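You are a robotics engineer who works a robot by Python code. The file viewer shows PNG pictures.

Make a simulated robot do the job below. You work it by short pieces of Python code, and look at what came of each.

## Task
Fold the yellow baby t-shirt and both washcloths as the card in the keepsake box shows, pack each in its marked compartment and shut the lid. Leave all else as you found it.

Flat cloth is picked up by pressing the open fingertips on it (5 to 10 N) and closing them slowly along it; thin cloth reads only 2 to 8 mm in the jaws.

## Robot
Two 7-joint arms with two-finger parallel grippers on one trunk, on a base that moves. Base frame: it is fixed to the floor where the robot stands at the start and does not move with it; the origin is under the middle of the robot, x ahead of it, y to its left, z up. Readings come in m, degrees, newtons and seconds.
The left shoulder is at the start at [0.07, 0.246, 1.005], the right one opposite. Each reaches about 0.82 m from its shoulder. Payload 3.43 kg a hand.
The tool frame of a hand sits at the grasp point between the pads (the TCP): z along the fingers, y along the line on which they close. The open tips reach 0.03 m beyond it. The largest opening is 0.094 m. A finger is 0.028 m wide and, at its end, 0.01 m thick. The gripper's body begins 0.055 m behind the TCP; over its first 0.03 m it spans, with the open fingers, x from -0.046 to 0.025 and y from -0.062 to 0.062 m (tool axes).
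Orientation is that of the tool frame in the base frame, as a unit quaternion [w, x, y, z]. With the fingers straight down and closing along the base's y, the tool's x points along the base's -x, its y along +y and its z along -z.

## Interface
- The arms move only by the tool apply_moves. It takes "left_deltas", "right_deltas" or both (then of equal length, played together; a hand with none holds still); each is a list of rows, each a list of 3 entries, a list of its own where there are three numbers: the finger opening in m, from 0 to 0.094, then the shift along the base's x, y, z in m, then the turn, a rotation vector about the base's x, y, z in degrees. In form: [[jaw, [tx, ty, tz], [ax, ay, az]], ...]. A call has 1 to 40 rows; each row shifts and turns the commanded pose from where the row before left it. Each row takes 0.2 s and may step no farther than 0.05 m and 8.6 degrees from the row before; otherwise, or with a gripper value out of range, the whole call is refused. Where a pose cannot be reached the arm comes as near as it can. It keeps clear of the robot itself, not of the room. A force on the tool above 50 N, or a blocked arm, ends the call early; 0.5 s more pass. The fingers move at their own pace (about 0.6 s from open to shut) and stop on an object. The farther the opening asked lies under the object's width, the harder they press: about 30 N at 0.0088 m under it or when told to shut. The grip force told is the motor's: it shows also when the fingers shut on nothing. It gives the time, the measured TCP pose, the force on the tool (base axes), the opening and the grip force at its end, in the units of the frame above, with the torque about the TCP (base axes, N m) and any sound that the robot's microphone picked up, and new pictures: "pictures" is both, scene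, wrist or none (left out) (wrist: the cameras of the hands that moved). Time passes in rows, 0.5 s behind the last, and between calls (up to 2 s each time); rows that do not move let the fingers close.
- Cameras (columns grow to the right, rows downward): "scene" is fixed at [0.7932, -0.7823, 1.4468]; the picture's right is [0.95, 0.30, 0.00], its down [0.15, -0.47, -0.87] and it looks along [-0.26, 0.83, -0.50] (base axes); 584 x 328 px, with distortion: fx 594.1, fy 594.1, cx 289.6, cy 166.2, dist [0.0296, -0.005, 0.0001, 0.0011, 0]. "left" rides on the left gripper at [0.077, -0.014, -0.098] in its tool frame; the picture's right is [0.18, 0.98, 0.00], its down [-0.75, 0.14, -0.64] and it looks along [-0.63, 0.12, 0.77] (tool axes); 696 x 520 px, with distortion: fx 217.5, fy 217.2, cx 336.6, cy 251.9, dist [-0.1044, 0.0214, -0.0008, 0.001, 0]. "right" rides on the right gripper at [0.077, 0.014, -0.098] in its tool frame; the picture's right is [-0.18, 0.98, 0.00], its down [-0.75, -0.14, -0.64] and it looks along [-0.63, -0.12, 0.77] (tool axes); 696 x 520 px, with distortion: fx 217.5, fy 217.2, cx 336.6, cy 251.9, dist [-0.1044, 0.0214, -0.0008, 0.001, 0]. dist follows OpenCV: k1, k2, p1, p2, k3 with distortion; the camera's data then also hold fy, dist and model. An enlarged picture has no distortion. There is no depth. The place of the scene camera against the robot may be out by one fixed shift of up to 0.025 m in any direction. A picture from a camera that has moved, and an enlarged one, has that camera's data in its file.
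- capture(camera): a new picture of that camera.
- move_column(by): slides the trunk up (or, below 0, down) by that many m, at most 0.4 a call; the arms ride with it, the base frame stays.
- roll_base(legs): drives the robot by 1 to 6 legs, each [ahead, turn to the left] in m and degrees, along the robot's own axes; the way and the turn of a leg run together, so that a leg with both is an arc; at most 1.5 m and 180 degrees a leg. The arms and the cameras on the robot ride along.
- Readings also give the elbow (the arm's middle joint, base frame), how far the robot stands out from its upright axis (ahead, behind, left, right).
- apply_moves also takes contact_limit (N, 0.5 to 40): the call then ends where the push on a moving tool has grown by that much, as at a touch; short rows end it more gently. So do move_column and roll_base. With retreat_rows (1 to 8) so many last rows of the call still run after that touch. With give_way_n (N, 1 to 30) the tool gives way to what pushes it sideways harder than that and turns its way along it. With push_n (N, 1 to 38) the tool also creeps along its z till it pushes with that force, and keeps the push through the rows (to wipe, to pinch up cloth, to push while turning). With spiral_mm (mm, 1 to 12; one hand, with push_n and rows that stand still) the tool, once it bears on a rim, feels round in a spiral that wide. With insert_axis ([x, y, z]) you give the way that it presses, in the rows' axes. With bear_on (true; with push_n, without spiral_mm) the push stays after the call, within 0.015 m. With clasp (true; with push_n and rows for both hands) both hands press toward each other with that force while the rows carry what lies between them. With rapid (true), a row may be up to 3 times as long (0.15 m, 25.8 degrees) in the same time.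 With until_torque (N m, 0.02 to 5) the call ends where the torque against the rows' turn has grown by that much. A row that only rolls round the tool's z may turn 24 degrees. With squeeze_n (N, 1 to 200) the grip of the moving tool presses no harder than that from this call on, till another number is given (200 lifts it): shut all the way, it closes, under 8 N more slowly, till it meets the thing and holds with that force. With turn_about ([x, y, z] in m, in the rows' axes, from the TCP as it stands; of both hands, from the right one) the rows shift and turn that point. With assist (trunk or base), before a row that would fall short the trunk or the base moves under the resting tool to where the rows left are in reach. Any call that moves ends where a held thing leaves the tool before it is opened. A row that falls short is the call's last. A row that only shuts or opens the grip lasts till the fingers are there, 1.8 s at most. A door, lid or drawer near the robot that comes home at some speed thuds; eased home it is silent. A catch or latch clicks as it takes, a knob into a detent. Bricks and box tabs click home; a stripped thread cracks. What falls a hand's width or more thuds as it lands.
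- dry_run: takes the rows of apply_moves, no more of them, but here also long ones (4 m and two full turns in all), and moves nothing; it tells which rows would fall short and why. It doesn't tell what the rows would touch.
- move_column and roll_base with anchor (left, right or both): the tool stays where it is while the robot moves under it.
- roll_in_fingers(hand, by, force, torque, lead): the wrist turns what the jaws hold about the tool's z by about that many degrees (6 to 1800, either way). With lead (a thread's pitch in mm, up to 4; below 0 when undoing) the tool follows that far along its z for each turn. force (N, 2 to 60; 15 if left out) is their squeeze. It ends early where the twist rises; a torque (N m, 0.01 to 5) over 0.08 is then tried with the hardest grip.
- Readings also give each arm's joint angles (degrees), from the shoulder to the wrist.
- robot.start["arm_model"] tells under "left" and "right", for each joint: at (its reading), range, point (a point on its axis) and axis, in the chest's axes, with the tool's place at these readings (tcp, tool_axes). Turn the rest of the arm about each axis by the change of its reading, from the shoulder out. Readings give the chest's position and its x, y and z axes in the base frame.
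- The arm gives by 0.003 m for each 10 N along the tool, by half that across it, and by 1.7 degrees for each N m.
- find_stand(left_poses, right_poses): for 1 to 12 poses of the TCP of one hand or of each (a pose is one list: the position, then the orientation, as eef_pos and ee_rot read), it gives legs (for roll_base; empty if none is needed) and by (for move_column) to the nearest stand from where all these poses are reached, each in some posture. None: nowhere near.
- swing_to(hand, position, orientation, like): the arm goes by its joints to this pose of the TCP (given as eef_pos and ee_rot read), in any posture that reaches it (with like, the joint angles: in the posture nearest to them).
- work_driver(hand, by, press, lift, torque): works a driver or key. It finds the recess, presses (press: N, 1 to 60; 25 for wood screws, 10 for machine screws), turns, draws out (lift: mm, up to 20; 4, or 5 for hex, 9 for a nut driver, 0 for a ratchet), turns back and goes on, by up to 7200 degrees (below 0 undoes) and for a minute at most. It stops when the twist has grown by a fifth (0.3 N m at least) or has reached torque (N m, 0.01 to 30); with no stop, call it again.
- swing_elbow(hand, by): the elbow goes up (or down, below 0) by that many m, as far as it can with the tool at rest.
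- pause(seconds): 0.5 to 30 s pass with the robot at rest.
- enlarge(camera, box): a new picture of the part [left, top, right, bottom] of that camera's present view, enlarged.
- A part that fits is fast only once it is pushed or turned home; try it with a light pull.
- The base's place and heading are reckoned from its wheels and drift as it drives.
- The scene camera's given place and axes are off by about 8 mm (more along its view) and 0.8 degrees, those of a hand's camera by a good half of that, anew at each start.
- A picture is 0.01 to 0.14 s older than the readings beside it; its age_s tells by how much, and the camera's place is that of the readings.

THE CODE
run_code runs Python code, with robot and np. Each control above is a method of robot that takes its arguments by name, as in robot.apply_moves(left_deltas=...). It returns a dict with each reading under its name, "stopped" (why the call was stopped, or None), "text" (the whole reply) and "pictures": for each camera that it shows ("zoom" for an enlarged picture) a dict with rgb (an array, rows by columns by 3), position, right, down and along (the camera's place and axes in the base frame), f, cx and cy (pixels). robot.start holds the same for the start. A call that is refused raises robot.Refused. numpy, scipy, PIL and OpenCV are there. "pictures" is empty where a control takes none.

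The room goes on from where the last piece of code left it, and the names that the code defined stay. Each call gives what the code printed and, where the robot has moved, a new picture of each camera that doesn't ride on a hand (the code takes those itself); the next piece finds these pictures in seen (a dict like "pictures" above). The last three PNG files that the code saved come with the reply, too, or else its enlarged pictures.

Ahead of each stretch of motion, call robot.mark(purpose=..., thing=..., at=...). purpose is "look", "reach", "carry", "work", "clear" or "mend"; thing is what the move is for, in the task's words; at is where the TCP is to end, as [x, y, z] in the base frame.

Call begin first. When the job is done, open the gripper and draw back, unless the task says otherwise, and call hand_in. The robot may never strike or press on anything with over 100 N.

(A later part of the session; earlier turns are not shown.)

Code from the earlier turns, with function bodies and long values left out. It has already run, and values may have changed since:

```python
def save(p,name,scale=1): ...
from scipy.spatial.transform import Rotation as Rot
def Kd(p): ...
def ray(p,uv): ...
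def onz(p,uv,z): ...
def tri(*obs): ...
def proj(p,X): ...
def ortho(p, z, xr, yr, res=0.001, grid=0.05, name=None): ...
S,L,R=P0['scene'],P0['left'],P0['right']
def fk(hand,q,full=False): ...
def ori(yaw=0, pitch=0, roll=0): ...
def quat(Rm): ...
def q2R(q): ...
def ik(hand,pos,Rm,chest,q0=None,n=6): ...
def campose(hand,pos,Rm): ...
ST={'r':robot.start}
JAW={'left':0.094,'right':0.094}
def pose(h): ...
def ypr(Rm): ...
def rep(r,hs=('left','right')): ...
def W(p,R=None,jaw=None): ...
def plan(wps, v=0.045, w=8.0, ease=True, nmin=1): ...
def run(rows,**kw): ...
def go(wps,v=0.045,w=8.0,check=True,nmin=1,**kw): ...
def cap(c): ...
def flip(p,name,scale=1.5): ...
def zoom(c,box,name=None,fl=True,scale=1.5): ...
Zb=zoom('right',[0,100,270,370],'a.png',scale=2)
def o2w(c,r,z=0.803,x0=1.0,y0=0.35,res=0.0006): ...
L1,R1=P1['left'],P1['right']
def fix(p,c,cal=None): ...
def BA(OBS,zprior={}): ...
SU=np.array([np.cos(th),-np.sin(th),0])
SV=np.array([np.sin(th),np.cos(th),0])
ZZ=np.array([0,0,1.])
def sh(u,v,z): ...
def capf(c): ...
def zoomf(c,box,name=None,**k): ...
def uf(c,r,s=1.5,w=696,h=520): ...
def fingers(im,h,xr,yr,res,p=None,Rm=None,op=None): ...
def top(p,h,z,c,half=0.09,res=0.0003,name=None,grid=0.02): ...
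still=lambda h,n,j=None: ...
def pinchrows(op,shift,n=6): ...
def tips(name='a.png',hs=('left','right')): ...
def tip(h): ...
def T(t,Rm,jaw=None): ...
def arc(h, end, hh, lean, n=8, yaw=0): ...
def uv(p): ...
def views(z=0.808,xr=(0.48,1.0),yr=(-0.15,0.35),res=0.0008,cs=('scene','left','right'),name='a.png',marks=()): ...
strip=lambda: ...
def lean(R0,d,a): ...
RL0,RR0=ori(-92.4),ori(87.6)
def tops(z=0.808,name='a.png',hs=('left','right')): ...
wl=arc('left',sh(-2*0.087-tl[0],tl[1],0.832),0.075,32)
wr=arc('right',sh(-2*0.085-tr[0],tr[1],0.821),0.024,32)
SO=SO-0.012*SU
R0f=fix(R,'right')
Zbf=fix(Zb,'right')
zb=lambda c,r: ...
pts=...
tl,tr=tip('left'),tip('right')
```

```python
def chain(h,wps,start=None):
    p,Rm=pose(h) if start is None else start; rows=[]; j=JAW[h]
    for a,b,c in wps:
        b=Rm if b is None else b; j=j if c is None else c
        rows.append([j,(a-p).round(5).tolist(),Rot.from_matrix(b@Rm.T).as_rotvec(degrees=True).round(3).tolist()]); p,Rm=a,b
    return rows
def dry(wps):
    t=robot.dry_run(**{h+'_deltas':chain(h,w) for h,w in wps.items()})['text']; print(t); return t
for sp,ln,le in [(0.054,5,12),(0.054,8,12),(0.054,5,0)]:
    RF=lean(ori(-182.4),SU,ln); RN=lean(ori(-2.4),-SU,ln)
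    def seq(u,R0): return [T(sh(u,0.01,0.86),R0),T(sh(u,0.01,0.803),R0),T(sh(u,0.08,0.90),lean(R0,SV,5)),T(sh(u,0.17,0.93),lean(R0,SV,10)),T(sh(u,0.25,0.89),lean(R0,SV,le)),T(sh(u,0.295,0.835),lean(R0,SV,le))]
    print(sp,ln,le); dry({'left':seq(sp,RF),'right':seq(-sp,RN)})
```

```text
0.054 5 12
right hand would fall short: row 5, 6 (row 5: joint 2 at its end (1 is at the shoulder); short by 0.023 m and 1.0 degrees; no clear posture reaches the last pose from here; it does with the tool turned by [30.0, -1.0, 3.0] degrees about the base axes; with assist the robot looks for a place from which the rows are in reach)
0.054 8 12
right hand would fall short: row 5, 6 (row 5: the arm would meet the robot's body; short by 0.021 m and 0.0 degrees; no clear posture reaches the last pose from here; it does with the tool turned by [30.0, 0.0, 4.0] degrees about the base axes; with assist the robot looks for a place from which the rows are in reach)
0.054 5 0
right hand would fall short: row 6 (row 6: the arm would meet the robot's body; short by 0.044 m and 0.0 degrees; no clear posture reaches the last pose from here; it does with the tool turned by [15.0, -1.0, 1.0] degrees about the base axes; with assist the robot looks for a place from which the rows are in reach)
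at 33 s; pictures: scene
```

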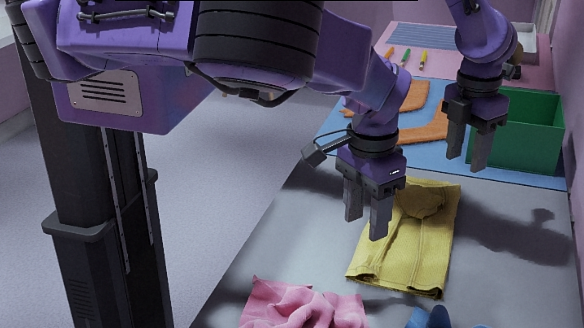

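```python
def base():
    b=ST['r']['robot x, y, heading']; return np.array([b[0],b[1],0.]),b[2]
def emu(wps,dpsi,fwd=0,dz=0):
    b,hd=base(); Rz=Rot.from_euler('z',-dpsi,degrees=True).as_matrix()
    nb=b+fwd*np.array([np.cos(np.radians(hd+dpsi)),np.sin(np.radians(hd+dpsi)),0])+dz*ZZ
    return {h:[(b+Rz@(a-nb),None if Rm is None else Rz@Rm,j) for a,Rm,j in w] for h,w in wps.items()}
sp,ln,le=0.054,5,12
RF=lean(ori(-182.4),SU,ln); RN=lean(ori(-2.4),-SU,ln)
for psi in (12,18,24):
    print(psi); dry(emu({'left':seq(sp,RF),'right':seq(-sp,RN)},psi))
BO=np.array([0.533,-0.508,0]); ba=np.radians(-14.2); BA_=np.array([np.cos(ba),np.sin(ba),0]); BC=np.array([-np.sin(ba),np.cos(ba),0])
def bx(a,c,z): return BO+a*BA_+c*BC+z*ZZ
RFb=lean(ori(-194.2),BA_,5); RNb=lean(ori(-14.2),-BA_,5)
def seqb(a,R0): return [T(bx(a,0.3,1.07),R0),T(bx(a,0.035,1.07),lean(R0,BC,22)),T(bx(a,0.03,0.98),lean(R0,BC,22)),T(bx(a,0.11,0.90),lean(R0,BC,20)),T(bx(a,0.18,0.83),lean(R0,BC,8))]
for psi in (-40,-50,-60):
    print(psi); dry(emu({'left':seqb(0.158,RFb),'right':seqb(0.05,RNb)},psi))
```

```text
12
left hand would fall short: row 2 (row 2: the arm would meet the robot's body; short by 0.019 m and 0.0 degrees; another posture of the arm reaches the last pose; with assist the robot looks for a place from which the rows are in reach)
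right hand would fall short: row 6 (row 6: the arm would meet the robot's body; short by 0.021 m and 0.0 degrees; no clear posture reaches the last pose from here; it does with the base 0.1 m ahead and 0.0 to the left; it does with the tool turned by [15.0, -3.0, 1.0] degrees about the base axes; with assist the robot looks for a place from which the rows are in reach)
18
left hand would fall short: row 1, 2, 3 (row 1: the arm would meet the robot's body; short by 0.03 m and 6.0 degrees; another posture of the arm reaches the last pose; with assist the robot looks for a place from which the rows are in reach)
24
left hand would fall short: row 1, 2, 3 (row 1: the arm would meet the robot's body; short by 0.069 m and 13.0 degrees; another posture of the arm reaches the last pose; with assist the robot looks for a place from which the rows are in reach)
right hand would fall short: row 5, 6 (row 5: the arm would meet the other arm; short by 0.049 m and 1.0 degrees; no clear posture reaches the last pose from here; it does with the base 0.1 m ahead and 0.0 to the left; it does with the tool turned by [14.0, 5.0, -1.0] degrees about the base axes; with assist the robot looks for a place from which the rows are in reach)
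-40
left hand would fall short: row 3 (row 3: joint 2 at its end (1 is at the shoulder); short by 0.012 m and 0.0 degrees; another posture of the arm reaches the last pose; with assist the robot looks for a place from which the rows are in reach)
-50
every row is in reach
-60
every row is in reach
at 33 s; pictures: scene
```

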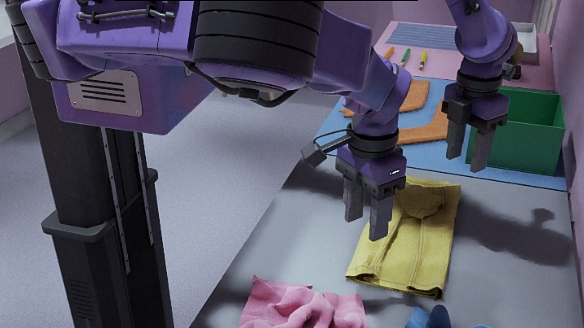

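```python
def dry2(wps):
    t=robot.dry_run(**{h+'_deltas':chain(h,w) for h,w in wps.items()})['text']
    import re; print('   ',' | '.join(re.sub(r'; (no clear|another|with assist).*','',l) for l in t.split('\n'))); return t
for psi,dz,le,fw in [(8,-0.1,5,0),(12,-0.1,5,0),(15,-0.1,5,0),(10,0,0,0),(12,-0.06,8,0),(12,-0.1,8,-0.04),(12,-0.1,8,0.04)]:
    print(psi,dz,le,fw); dry2(emu({'left':seq(sp,RF),'right':seq(-sp,RN)},psi,fw,dz))
```

```text
8 -0.1 5 0
    every row is in reach
12 -0.1 5 0
    every row is in reach
15 -0.1 5 0
    every row is in reach
10 0 0 0
    every row is in reach
12 -0.06 8 0
    every row is in reach
12 -0.1 8 -0.04
    left hand would fall short: row 2 (row 2: the arm would meet the robot's body; short by 0.013 m and 0.0 degrees | right hand would fall short: row 5, 6 (row 5: the arm would meet the other arm; short by 0.026 m and 1.0 degrees
12 -0.1 8 0.04
    every row is in reach
at 33 s; pictures: scene
```

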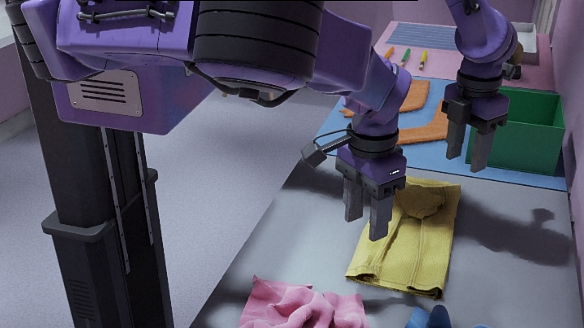

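```python
robot.mark(purpose='reach',thing='the yellow baby t-shirt (hem)',at=sh(0.054,0.01,0.832).tolist())
r=rep(robot.roll_base(legs=[[0,11]])); r=rep(robot.move_column(by=-0.06)); print(r['robot x, y, heading'],r['chest position'])
go({'left':[T(sh(0.075,0.12,0.875),ori(-160)),T(sh(sp,0.012,0.835),RF,0.046)],'right':[T(sh(-0.075,0.02,0.86),ori(20)),T(sh(-sp,0.012,0.835),RN,0.046)]},v=0.04)
tops(0.812); zoom('scene',[300,130,584,320],'c.png',scale=2);
```

```text
left [0.7707 0.2465 0.9504] ypr [-118.7   -0.2   -0.1] F [-0.1, -0.6, -0.5] open 0.0437 grip 0.1 q [130.7, -8.0, 9.0, 95.7, 6.9, -40.3, -104.7]
right [0.6855 0.0062 0.9398] ypr [61.   0.1  0.1] F [-0.5, 0.9, -0.3] open 0.046 grip 0.0 q [105.6, 27.7, 56.9, 117.7, -69.2, -71.6, 55.6]
left [0.7709 0.2456 0.8913] ypr [-118.7   -0.2   -0.1] F [-0.7, 0.3, 0.3] open 0.0437 grip 0.0 q [130.8, -8.0, 9.0, 95.7, 7.0, -40.4, -104.7]
right [0.6852 0.0051 0.8804] ypr [61.   0.2  0.1] F [0.6, 1.1, -0.1] open 0.046 grip 0.0 q [105.7, 27.8, 56.9, 117.9, -69.1, -71.7, 55.7]
[0.2961, -0.0014, 11.2] [0.2956, -0.0016, 1.1746]
dry: every row is in reach
left [ 0.7834 -0.0521  0.8638] ypr [177.6   5.   -0.2] F [-0.2, -0.2, 0.2] open 0.0467 grip 0.1 q [95.2, -20.7, 54.7, 52.8, -34.4, -80.4, -106.9]
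right [ 0.6719 -0.0473  0.8647] ypr [-2.6  4.9  0.1] F [0.0, 0.9, 0.2] open 0.046 grip 0.1 q [113.1, 31.4, 44.9, 128.2, -82.5, -63.1, 124.5]
  > left joints allow a turn about the tool's z of: [70.0, -40.0]
  > right joints allow a turn about the tool's z of: [50.0, -300.0]
at 38 s; pictures: scene, a.png, c.png
```

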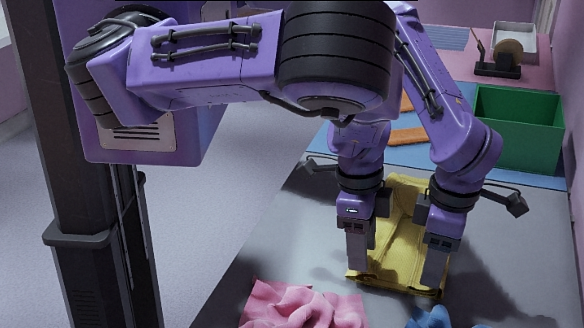

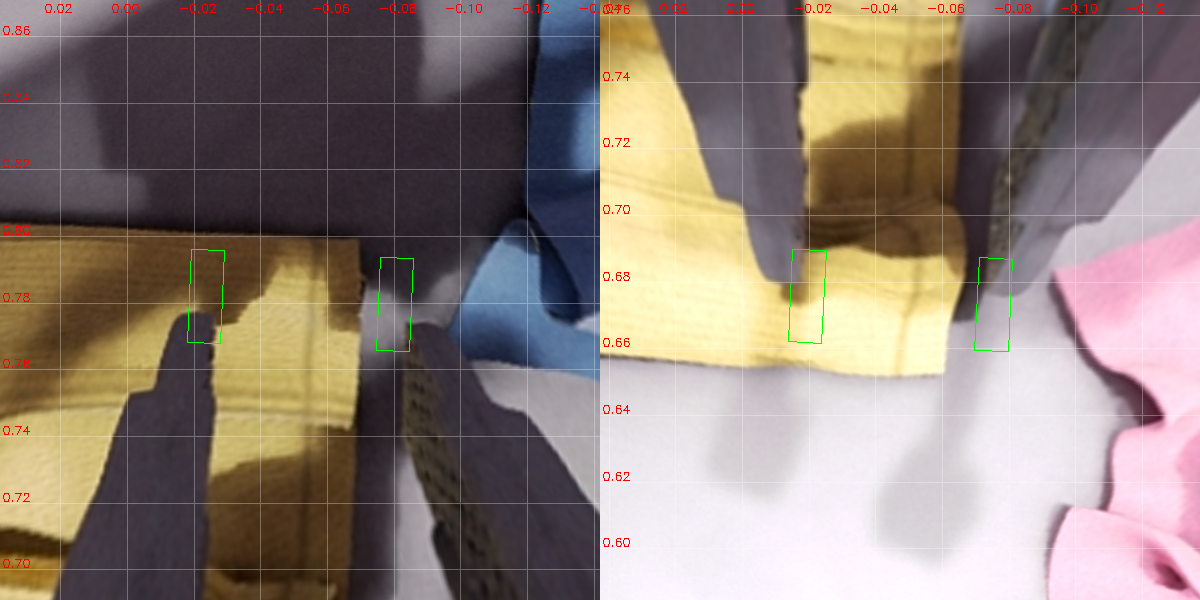

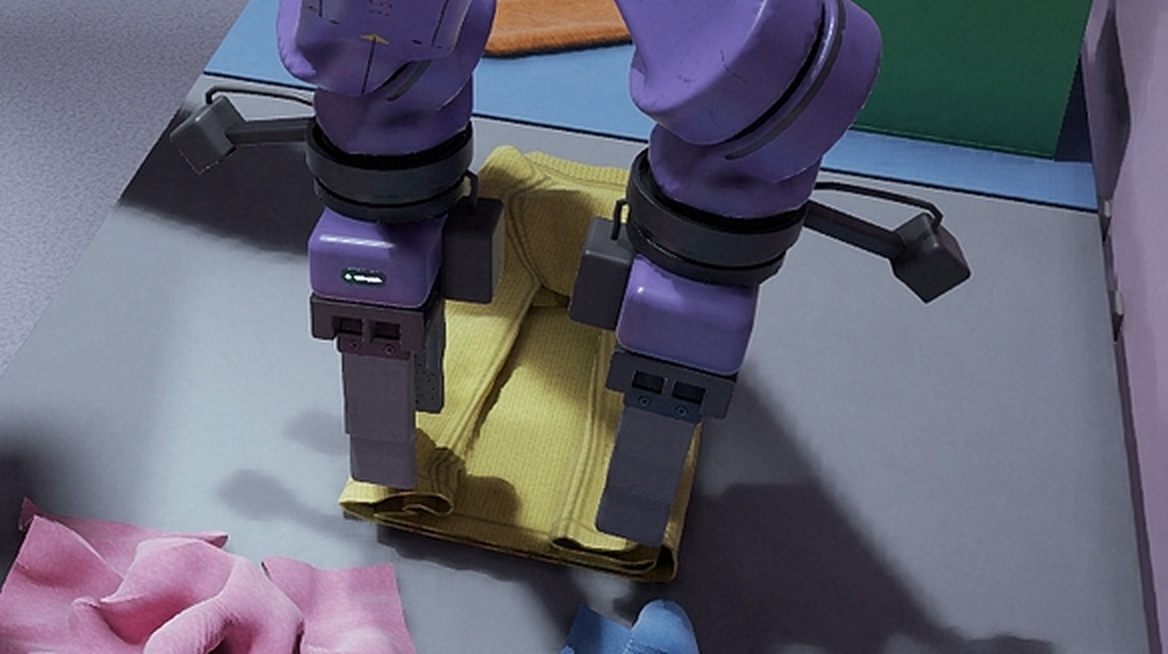

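```python
tl,tr=tip('left'),tip('right')
go({'left':[T([tl[0]-0.001,tl[1]-0.003,0.809],lean(RF,-SV,3))],'right':[T([tr[0]-0.002,tr[1]-0.002,0.809],lean(RN,-SV,3))]},v=0.014,check=False)
robot.mark(purpose='work',thing='the yellow baby t-shirt (fold in half)',at=sh(0.054,0.29,0.86).tolist())
r=run({'left_deltas':still('left',4)+pinchrows(0.046,SV*0.018,7),'right_deltas':still('right',4)+pinchrows(0.046,SV*0.018,7)},push_n=8)
tips('b.png'); views(0.812,marks=strip()); zoom('scene',[300,200,500,320],'c.png',scale=2);
print(uv(tip('left')),uv(tip('right')))
```

```text
left [ 0.7828 -0.0566  0.8391] ypr [177.8   5.   -2.9] F [0.2, 0.0, 0.9] open 0.0467 grip 0.0 q [87.7, -22.7, 58.6, 46.4, -42.3, -85.7, -103.8]
right [ 0.6694 -0.0508  0.8389] ypr [-2.5  4.8  2.7] F [0.3, 0.8, 0.2] open 0.046 grip 0.0 q [109.3, 32.7, 42.9, 127.8, -90.7, -58.9, 125.2]
  > left joints allow a turn about the tool's z of: [70.0, -270.0]
  > right joints allow a turn about the tool's z of: [40.0, -290.0]
left [ 0.7819 -0.0395  0.8338] ypr [177.7   4.6  -3. ] F [-0.5, -2.1, 8.7] open 0.0053 grip 30.5 q [88.9, -19.5, 57.5, 51.1, -43.4, -83.0, -104.2]
right [ 0.6697 -0.0334  0.8341] ypr [-2.5  5.6  2.8] F [1.4, -1.4, 7.7] open 0.0046 grip 30.0 q [107.9, 28.4, 44.1, 125.3, -90.8, -58.6, 127.6]
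  > left joints allow a turn about the tool's z of: [70.0, -280.0]
  > right joints allow a turn about the tool's z of: [40.0, -300.0]
[0.0515 0.0264 0.8039] [-0.0555  0.0277  0.8043]
at 42 s; pictures: scene, b.png, a.png, c.png
```

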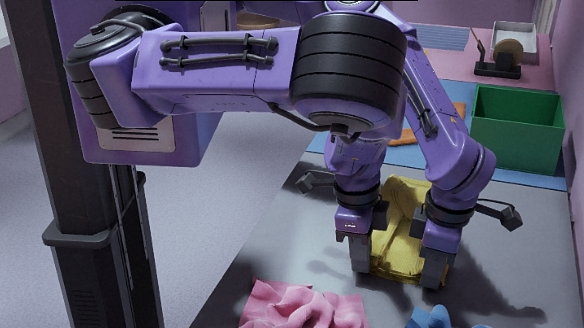

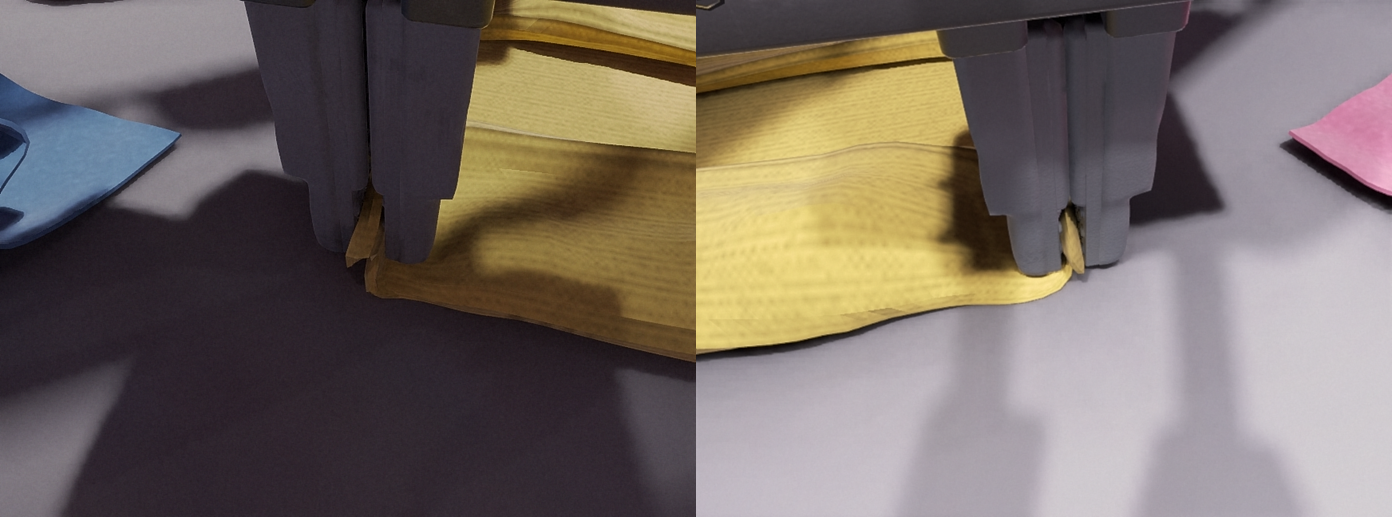

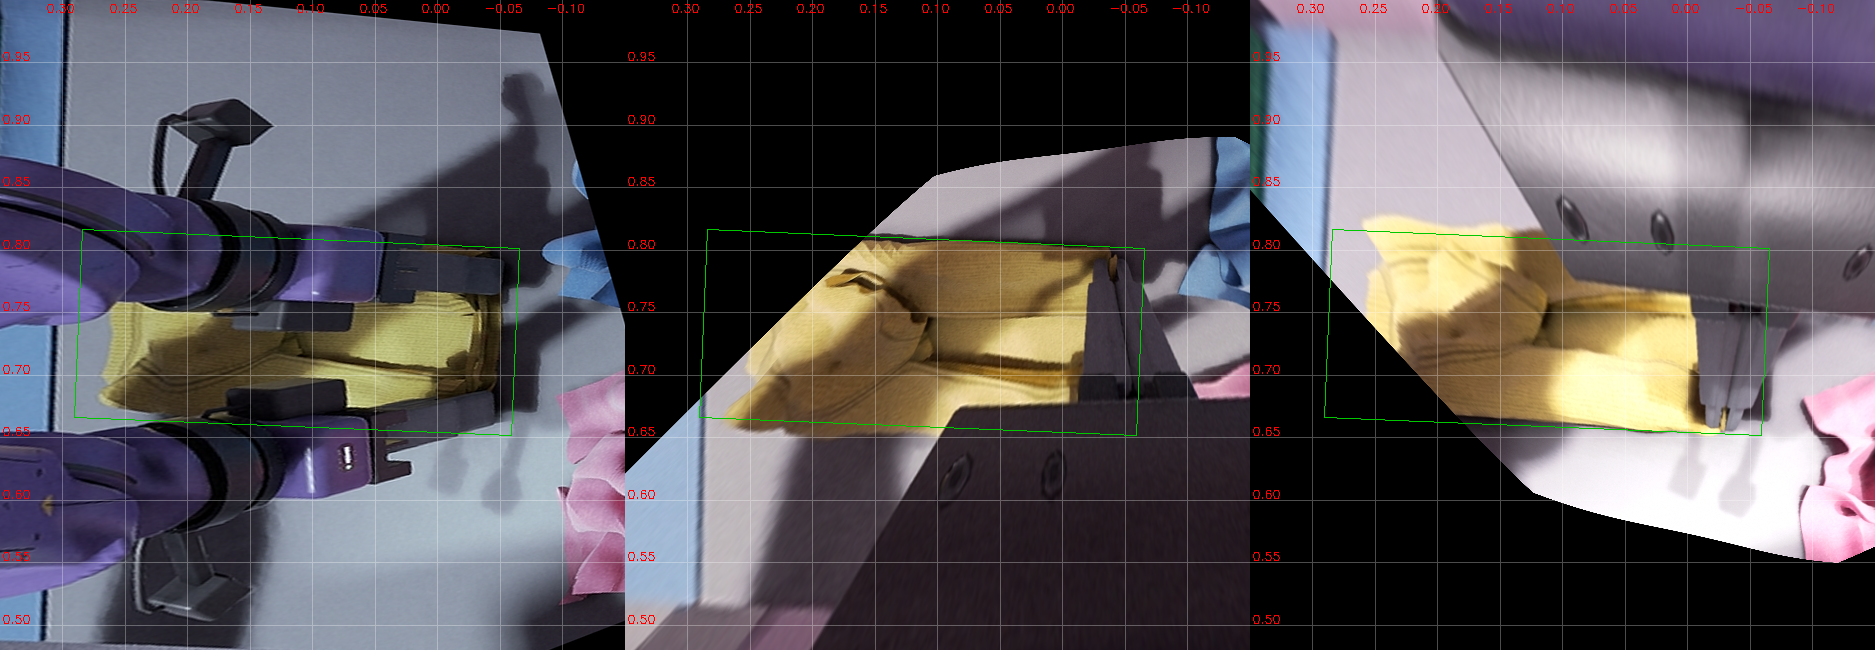

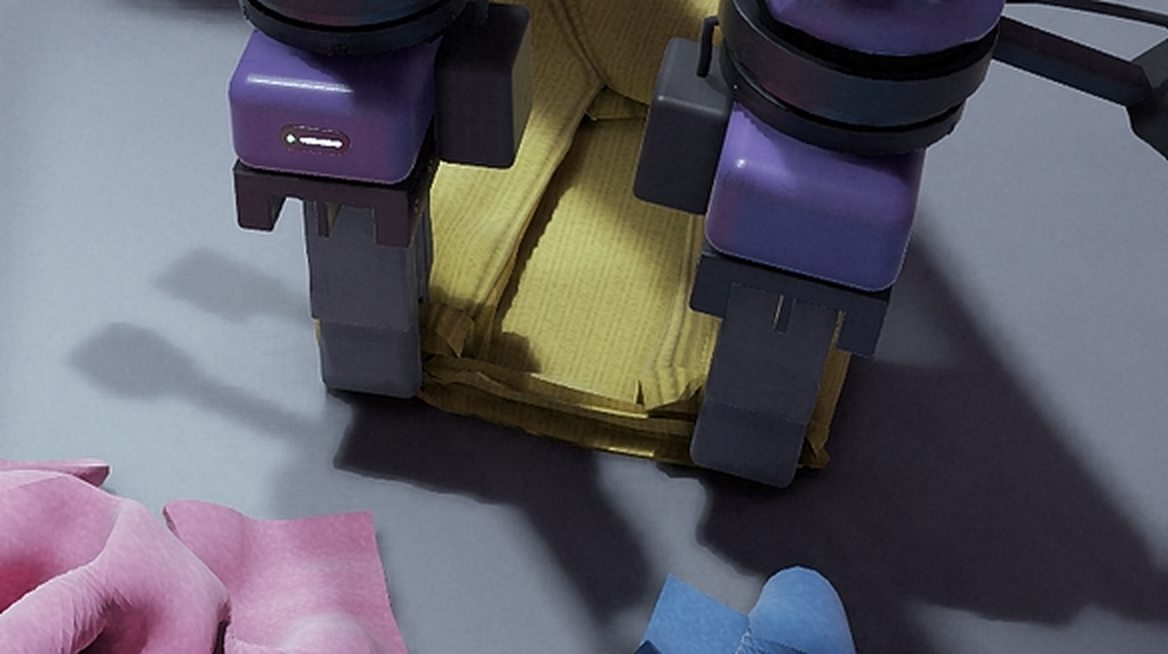

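```python
wl=arc('left',sh(0.053,0.284,0.835),0.095,12,n=10); wr=arc('right',sh(-0.054,0.284,0.835),0.095,12,n=10)
go({'left':wl,'right':wr},v=0.028)
tips('b.png'); views(0.815,marks=[[sh(-0.075,0.153,0),sh(0.075,0.153,0),sh(0.075,0.333,0),sh(-0.075,0.333,0)]]); zoom('scene',[320,130,520,280],'c.png',scale=2);
```

```text
dry: every row is in reach
left [0.7956 0.2256 0.8611] ypr [176.7   5.    9.3] F [-0.8, -0.7, -0.2] open 0.0052 grip 30.1 q [95.4, 28.8, 60.8, 81.3, -47.7, -75.3, -128.8]
right [0.6827 0.2297 0.8616] ypr [-1.3  4.9 -9.1] F [0.7, 1.2, -1.0] open 0.0044 grip 29.8 q [93.1, -22.1, 61.9, 61.5, -50.6, -89.9, 120.0]
  > left joints allow a turn about the tool's z of: [50.0, -360.0]
  > right joints allow a turn about the tool's z of: [50.0, -300.0]
at 46 s; pictures: scene, b.png, a.png, c.png
```

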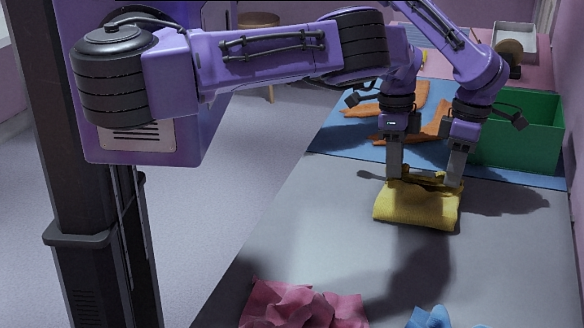

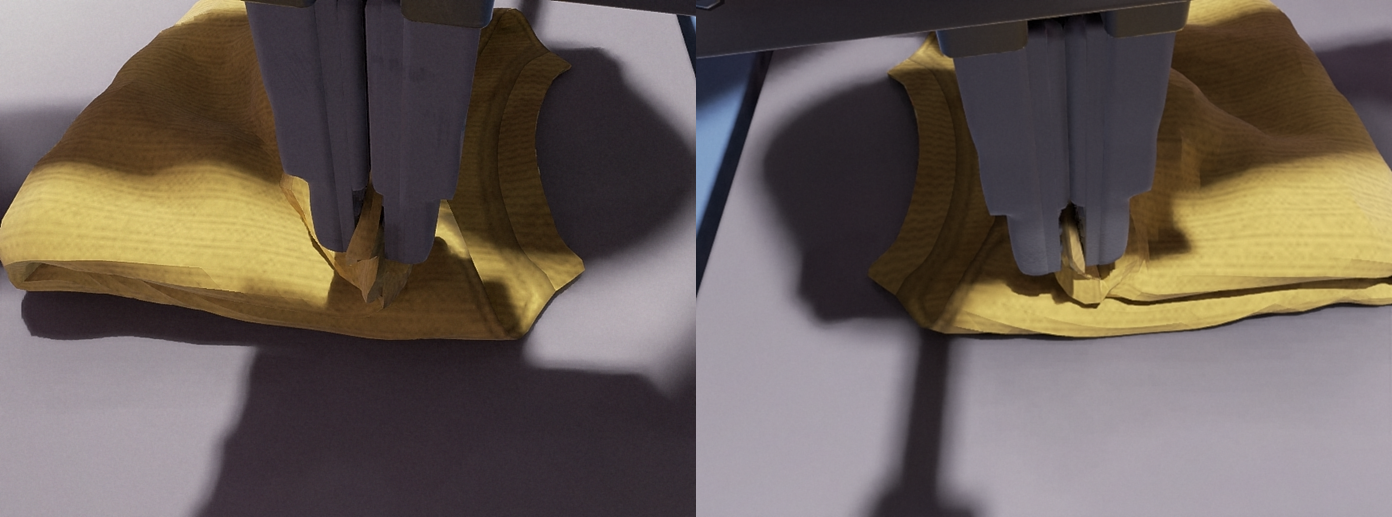

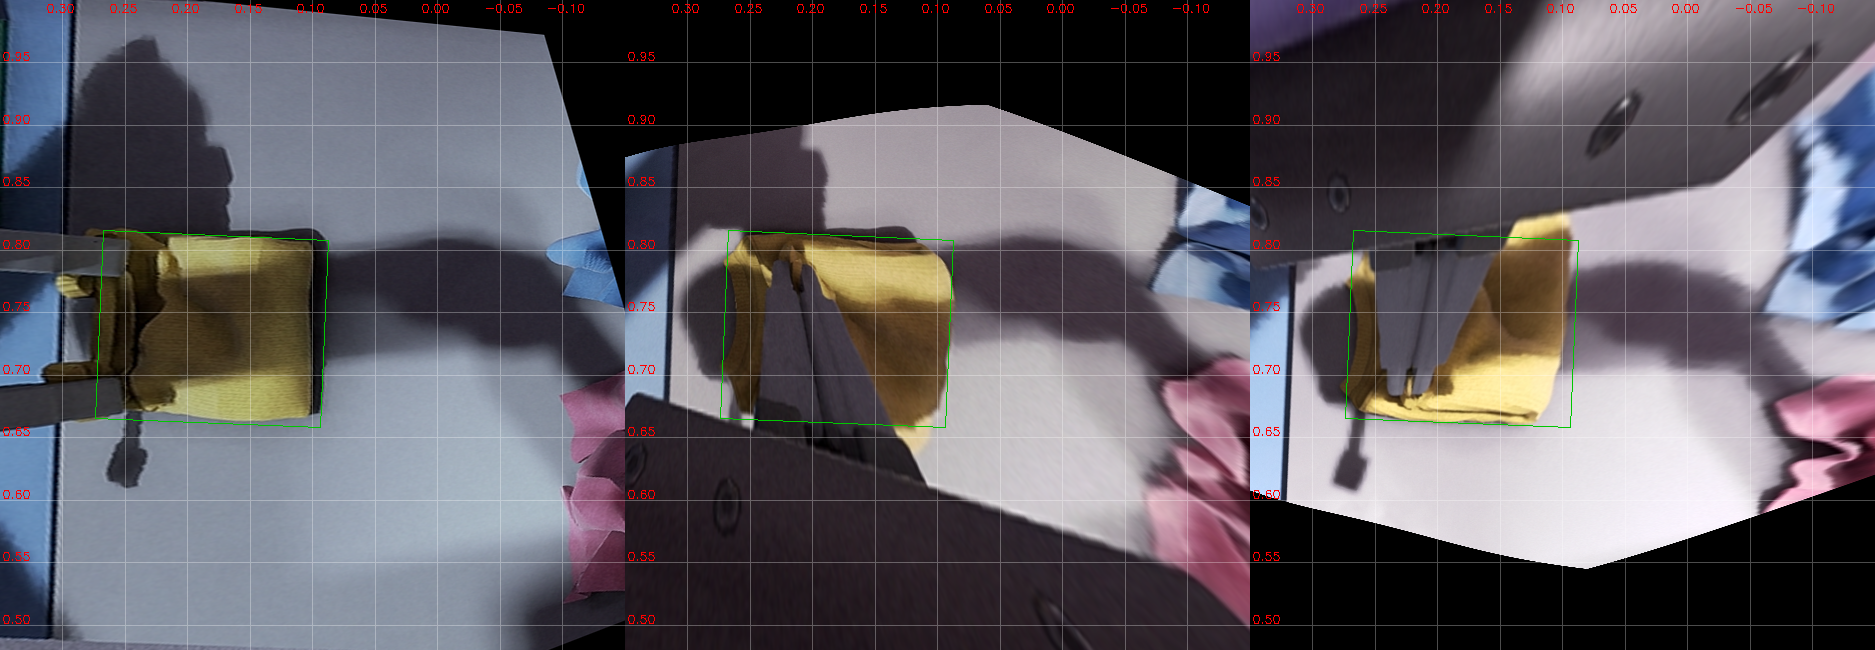

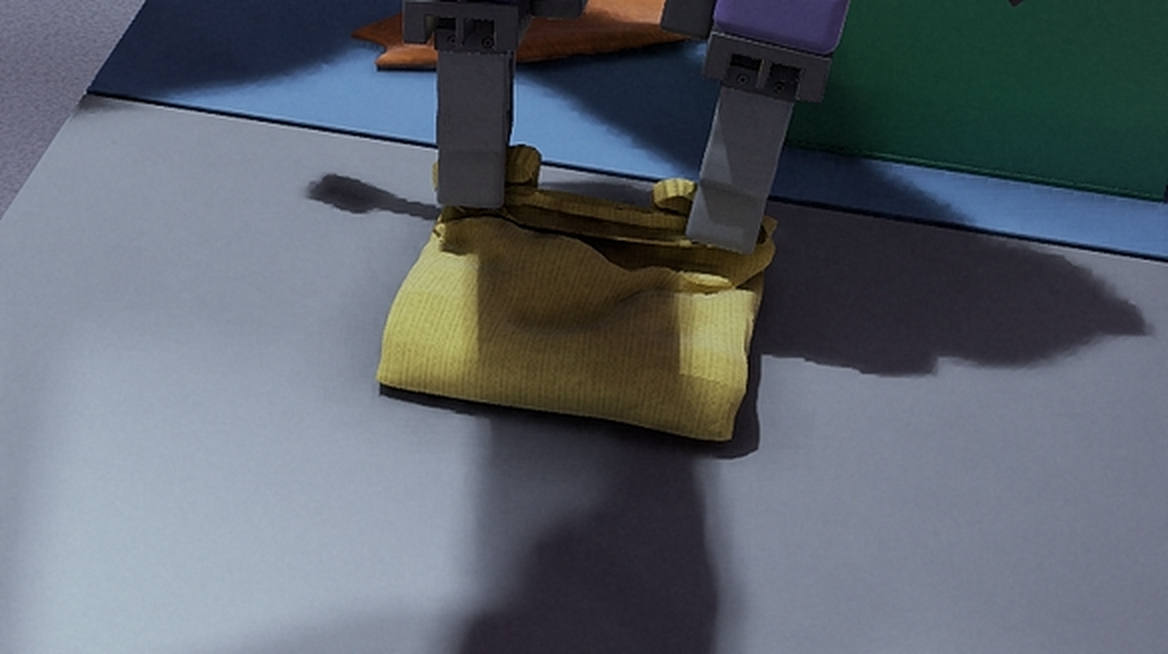

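```python
robot.mark(purpose='clear',thing='the yellow baby t-shirt',at=sh(0.054,0.17,0.89).tolist())
tl,tr=tip('left'),tip('right'); Rl,Rr=pose('left')[1],pose('right')[1]
dn_=lambda j,d:[j,(np.array(d)).round(4).tolist(),[0,0,0]]
run({h+'_deltas':[dn_(JAW[h],-SV*0.006-ZZ*0.003),dn_(0.022,[0,0,0]),dn_(0.022,[0,0,0])] for h in('left','right')})
def seq2(t,R0,Rn): return [T(t+SV*0.012-ZZ*0.002,lean(R0,SV,4),0.022),T(t+SV*0.028+ZZ*0.004,lean(R0,SV,-1),0.022),T(t+SV*0.025+ZZ*0.035,lean(R0,SV,-1),0.03),T(t-SV*0.06+ZZ*0.045,R0,0.05),T(t-SV*0.118+ZZ*0.025,lean(R0,-SV,3),0.056)]
go({'left':seq2(tl,RF,0),'right':seq2(tr,RN,0)},v=0.022)
tops(0.82,'b.png'); views(0.815,marks=[[sh(-0.075,0.153,0),sh(0.075,0.153,0),sh(0.075,0.333,0),sh(-0.075,0.333,0)]]); zoom('scene',[320,130,520,280],'c.png',scale=2);
```

```text
left [0.795  0.2198 0.858 ] ypr [176.7   5.    9.3] F [-0.7, 0.4, -0.1] open 0.0222 grip 0.1 q [95.2, 28.0, 60.7, 81.3, -48.0, -74.8, -128.3]
right [0.6825 0.2236 0.8579] ypr [-1.3  4.9 -9.1] F [0.6, 1.2, -1.1] open 0.0224 grip 0.0 q [93.4, -20.9, 61.4, 63.5, -51.1, -88.8, 120.3]
  > left joints allow a turn about the tool's z of: [50.0, -360.0]
  > right joints allow a turn about the tool's z of: [50.0, -300.0]
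dry: every row is in reach
left [0.7903 0.1012 0.8862] ypr [178.    4.8  -3.1] F [0.1, 0.0, 0.0] open 0.0554 grip 0.1 q [101.3, 5.8, 58.0, 77.3, -45.2, -81.5, -107.2]
right [0.6772 0.1059 0.8875] ypr [-2.8  5.   2.8] F [0.3, 1.3, -0.8] open 0.0555 grip 0.1 q [106.2, 8.7, 59.9, 106.6, -68.5, -68.6, 126.9]
  > left joints allow a turn about the tool's z of: [80.0, -200.0]
  > right joints allow a turn about the tool's z of: [70.0, -310.0]
at 54 s; pictures: scene, b.png, a.png, c.png
```

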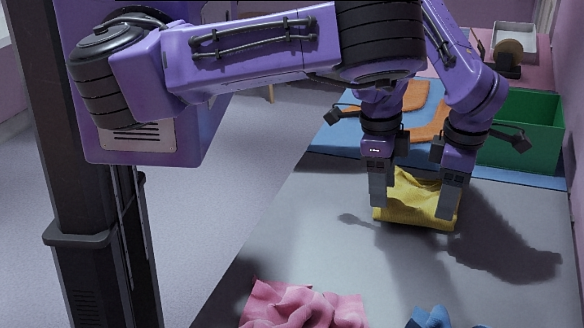

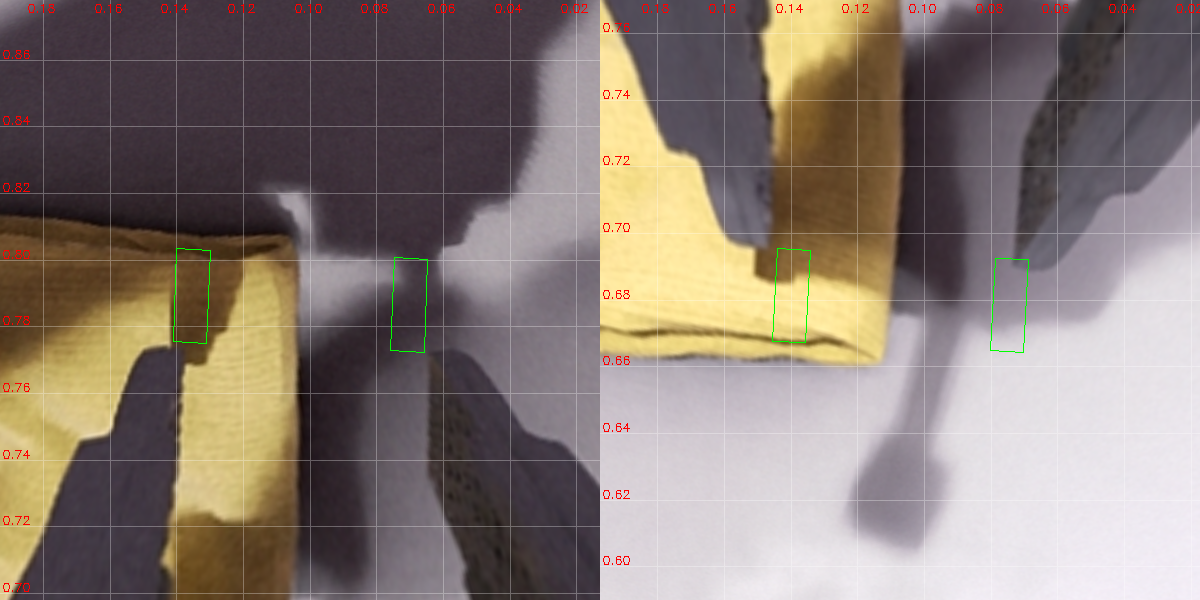

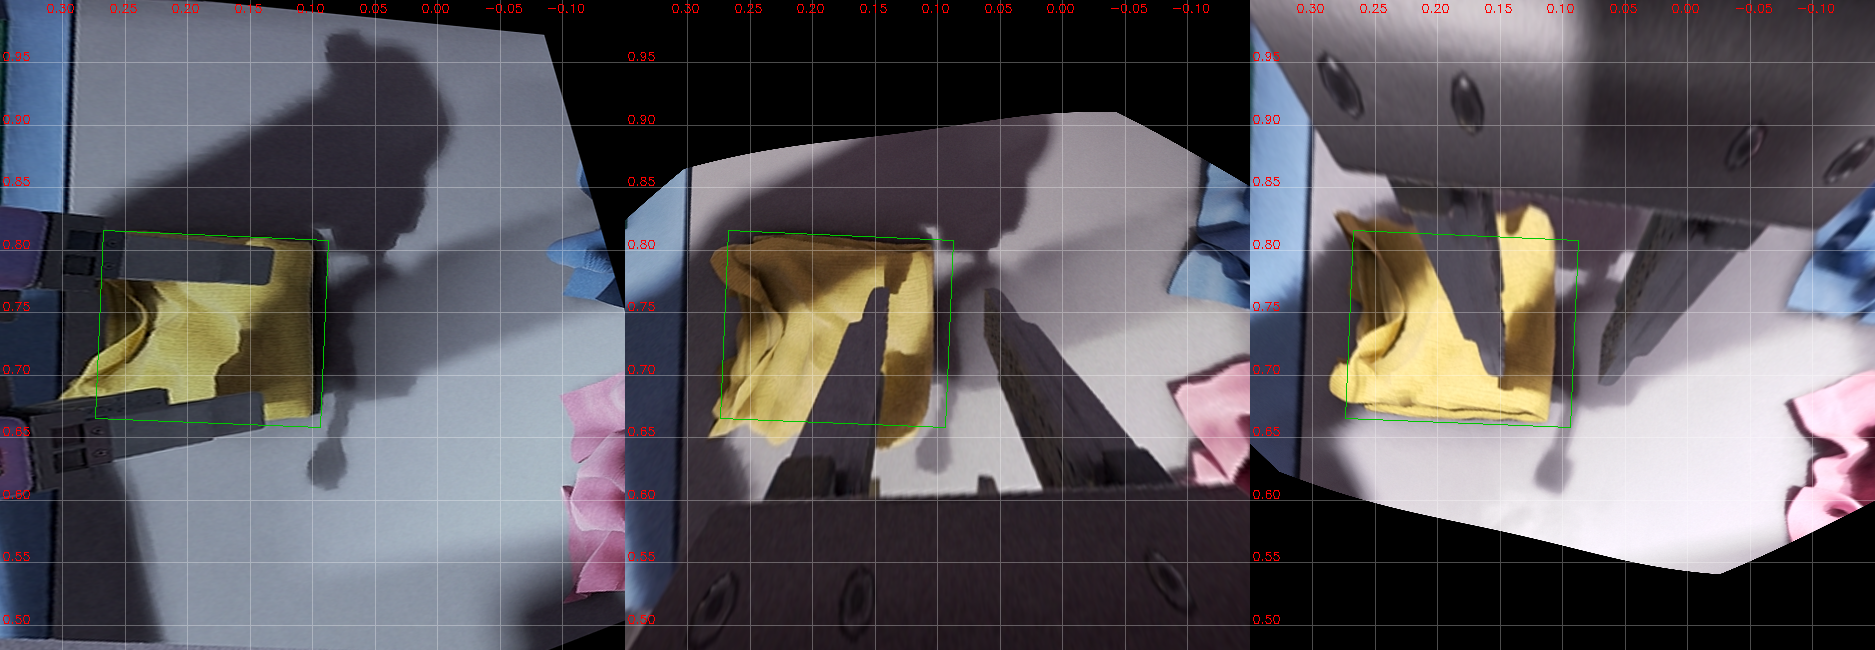

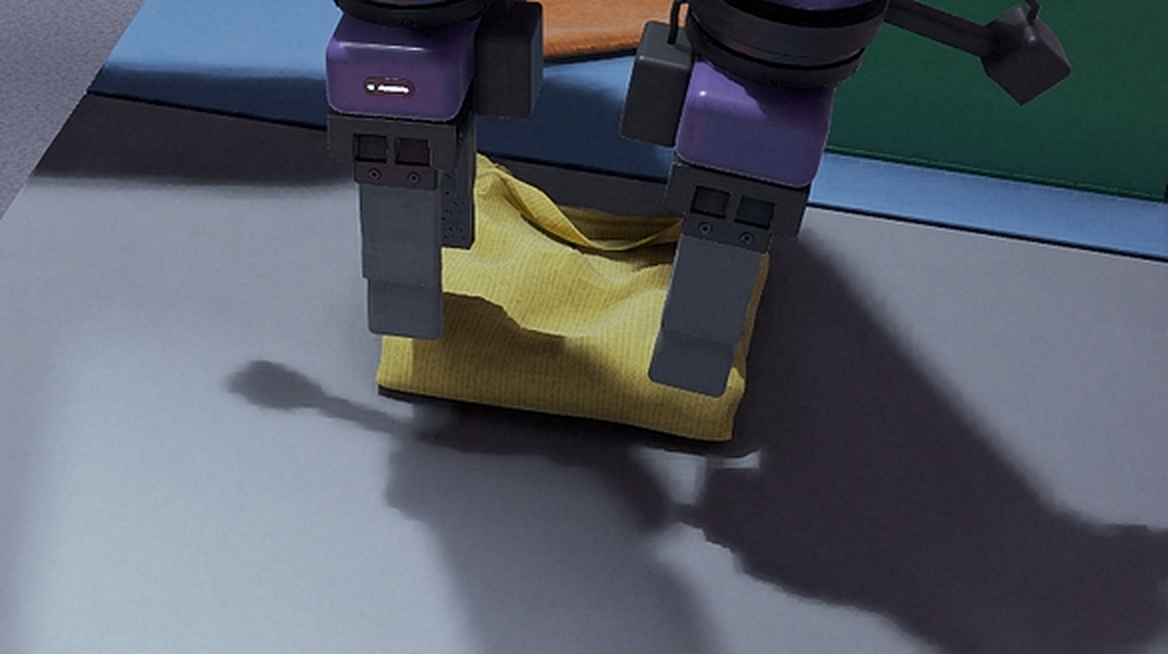

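```python
robot.mark(purpose='reach',thing='the folded yellow baby t-shirt',at=[0.787,0.114,0.836])
go({'left':[T([0.786,0.113,0.835],lean(RF,-SV,4),0.046),T([0.786,0.114,0.813],lean(RF,-SV,4))],'right':[T([0.682,0.119,0.835],lean(RN,-SV,4),0.046),T([0.682,0.120,0.813],lean(RN,-SV,4))]},v=0.016)
r=run({'left_deltas':still('left',5)+pinchrows(0.046,SV*0.016,7),'right_deltas':still('right',5)+pinchrows(0.046,SV*0.016,7)},push_n=8)
tips('b.png'); zoom('scene',[320,130,520,280],'c.png',scale=2);
print(uv(tip('left')),uv(tip('right')))
```

```text
dry: every row is in reach
left [0.7885 0.112  0.8432] ypr [178.    5.3  -4.2] F [-0.4, -0.4, 1.7] open 0.0464 grip 0.1 q [96.3, 5.5, 56.5, 74.9, -49.6, -79.3, -108.3]
right [0.6798 0.118  0.8429] ypr [-2.8  4.8  4.3] F [0.3, 0.4, 0.4] open 0.0465 grip 0.0 q [99.6, 6.1, 58.1, 101.5, -75.1, -65.0, 126.7]
  > left joints allow a turn about the tool's z of: [70.0, -220.0]
  > right joints allow a turn about the tool's z of: [70.0, -300.0]
left [0.7873 0.1263 0.838 ] ypr [178.    4.8  -4.2] F [-1.2, -2.6, 8.1] open 0.0085 grip 18.8 q [96.3, 7.5, 55.5, 76.2, -50.9, -77.6, -109.5]
right [0.6804 0.1335 0.8383] ypr [-2.5  5.2  4.2] F [0.4, -2.3, 7.8] open 0.0072 grip 17.9 q [98.7, 2.8, 58.0, 97.7, -74.3, -64.8, 125.8]
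  > left joints allow a turn about the tool's z of: [70.0, -230.0]
  > right joints allow a turn about the tool's z of: [60.0, -300.0]
[0.0499 0.1929 0.8082] [-0.052   0.1957  0.8085]
at 59 s; pictures: scene, b.png, c.png
```

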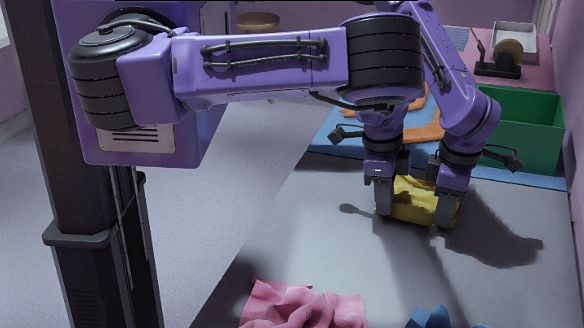

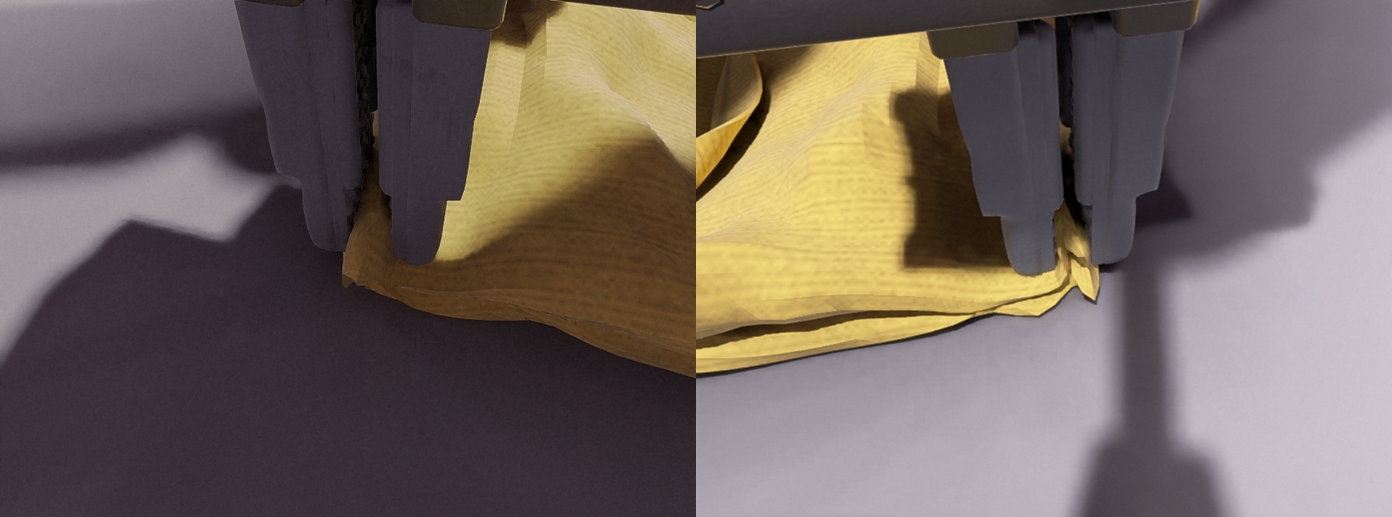

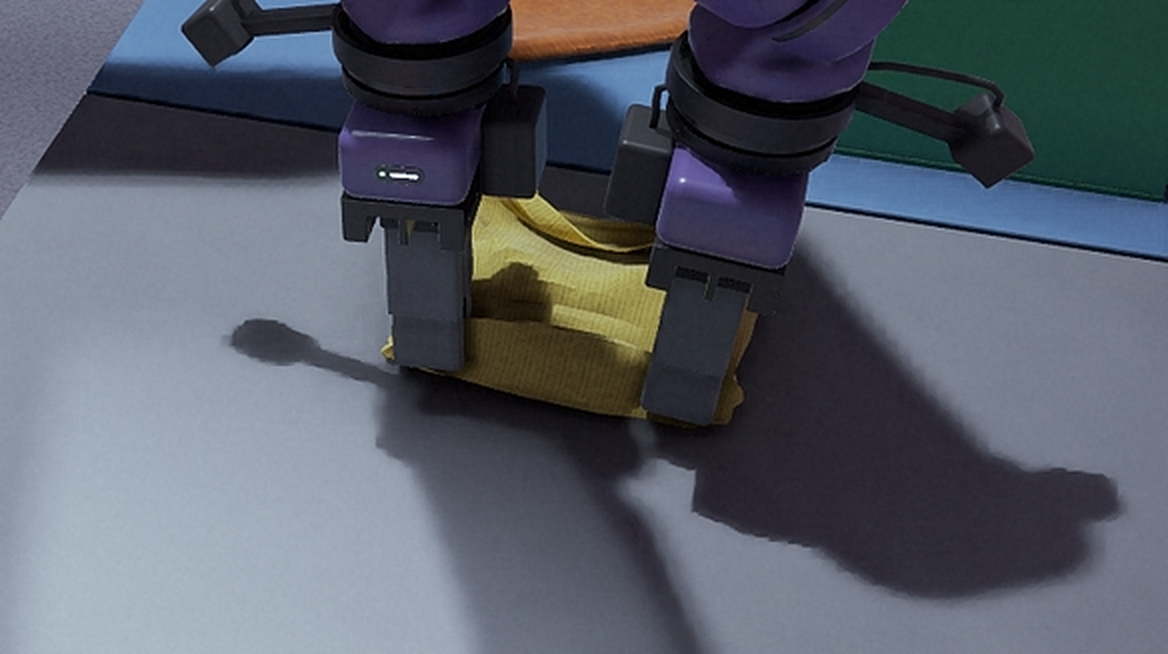

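```python
robot.mark(purpose='carry',thing='the folded yellow baby t-shirt',at=bx(0.104,0.18,0.86).tolist())
tl,tr=tip('left'),tip('right'); hs_=np.linalg.norm(tl-tr)/2; print(hs_)
def pair(c,yaw,le,jaw=None,half=None,out=5):
    half=hs_ if half is None else half
    a=np.radians(yaw); U=np.array([np.cos(a),np.sin(a),0]); V=np.array([-np.sin(a),np.cos(a),0]); c=np.array(c,float)
    return T(c+U*half,lean(lean(ori(yaw-180),U,out),V,le),jaw),T(c-U*half,lean(lean(ori(yaw),-U,out),V,le),jaw)
def pairs(l): return {'left':[p[0] for p in l],'right':[p[1] for p in l]}
c0=(tl+tr)/2; b,hd=base(); DPSI=-63
ch=b+Rot.from_euler('z',-DPSI,degrees=True).apply(bx(0.104,0.14,1.085)-b); print(ch)
go(pairs([pair(c0+SV*0.02+ZZ*0.07,-2.4,0),pair(c0+SV*0.06+ZZ*0.16,0,5),pair([0.77,0.18,1.04],20,10),pair(ch,-14.2-DPSI,15)]),v=0.03,w=6)
flip(cap('left'),'a.png',1.2); flip(cap('right'),'b.png',1.2); zoom('scene',[330,0,584,200],'c.png',scale=2);
```

```text
0.050965607085850864
[0.8181 0.1501 1.085 ]
dry: every row is in reach
left [0.8485 0.1984 1.1106] ypr [-132.8    5.2   15.2] F [-0.6, 0.4, -1.0] open 0.0075 grip 17.0 q [124.7, 25.4, 58.3, 79.0, -24.5, -82.0, -79.1]
right [0.7776 0.1162 1.1101] ypr [ 50.    4.7 -15.3] F [0.5, 1.3, -0.7] open 0.0068 grip 17.6 q [114.3, 9.1, 82.0, 85.7, -43.2, -114.3, 73.7]
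  > left joints allow a turn about the tool's z of: [140.0, -290.0]
  > right joints allow a turn about the tool's z of: [140.0, -280.0]
at 64 s; pictures: scene, a.png, b.png, c.png
```

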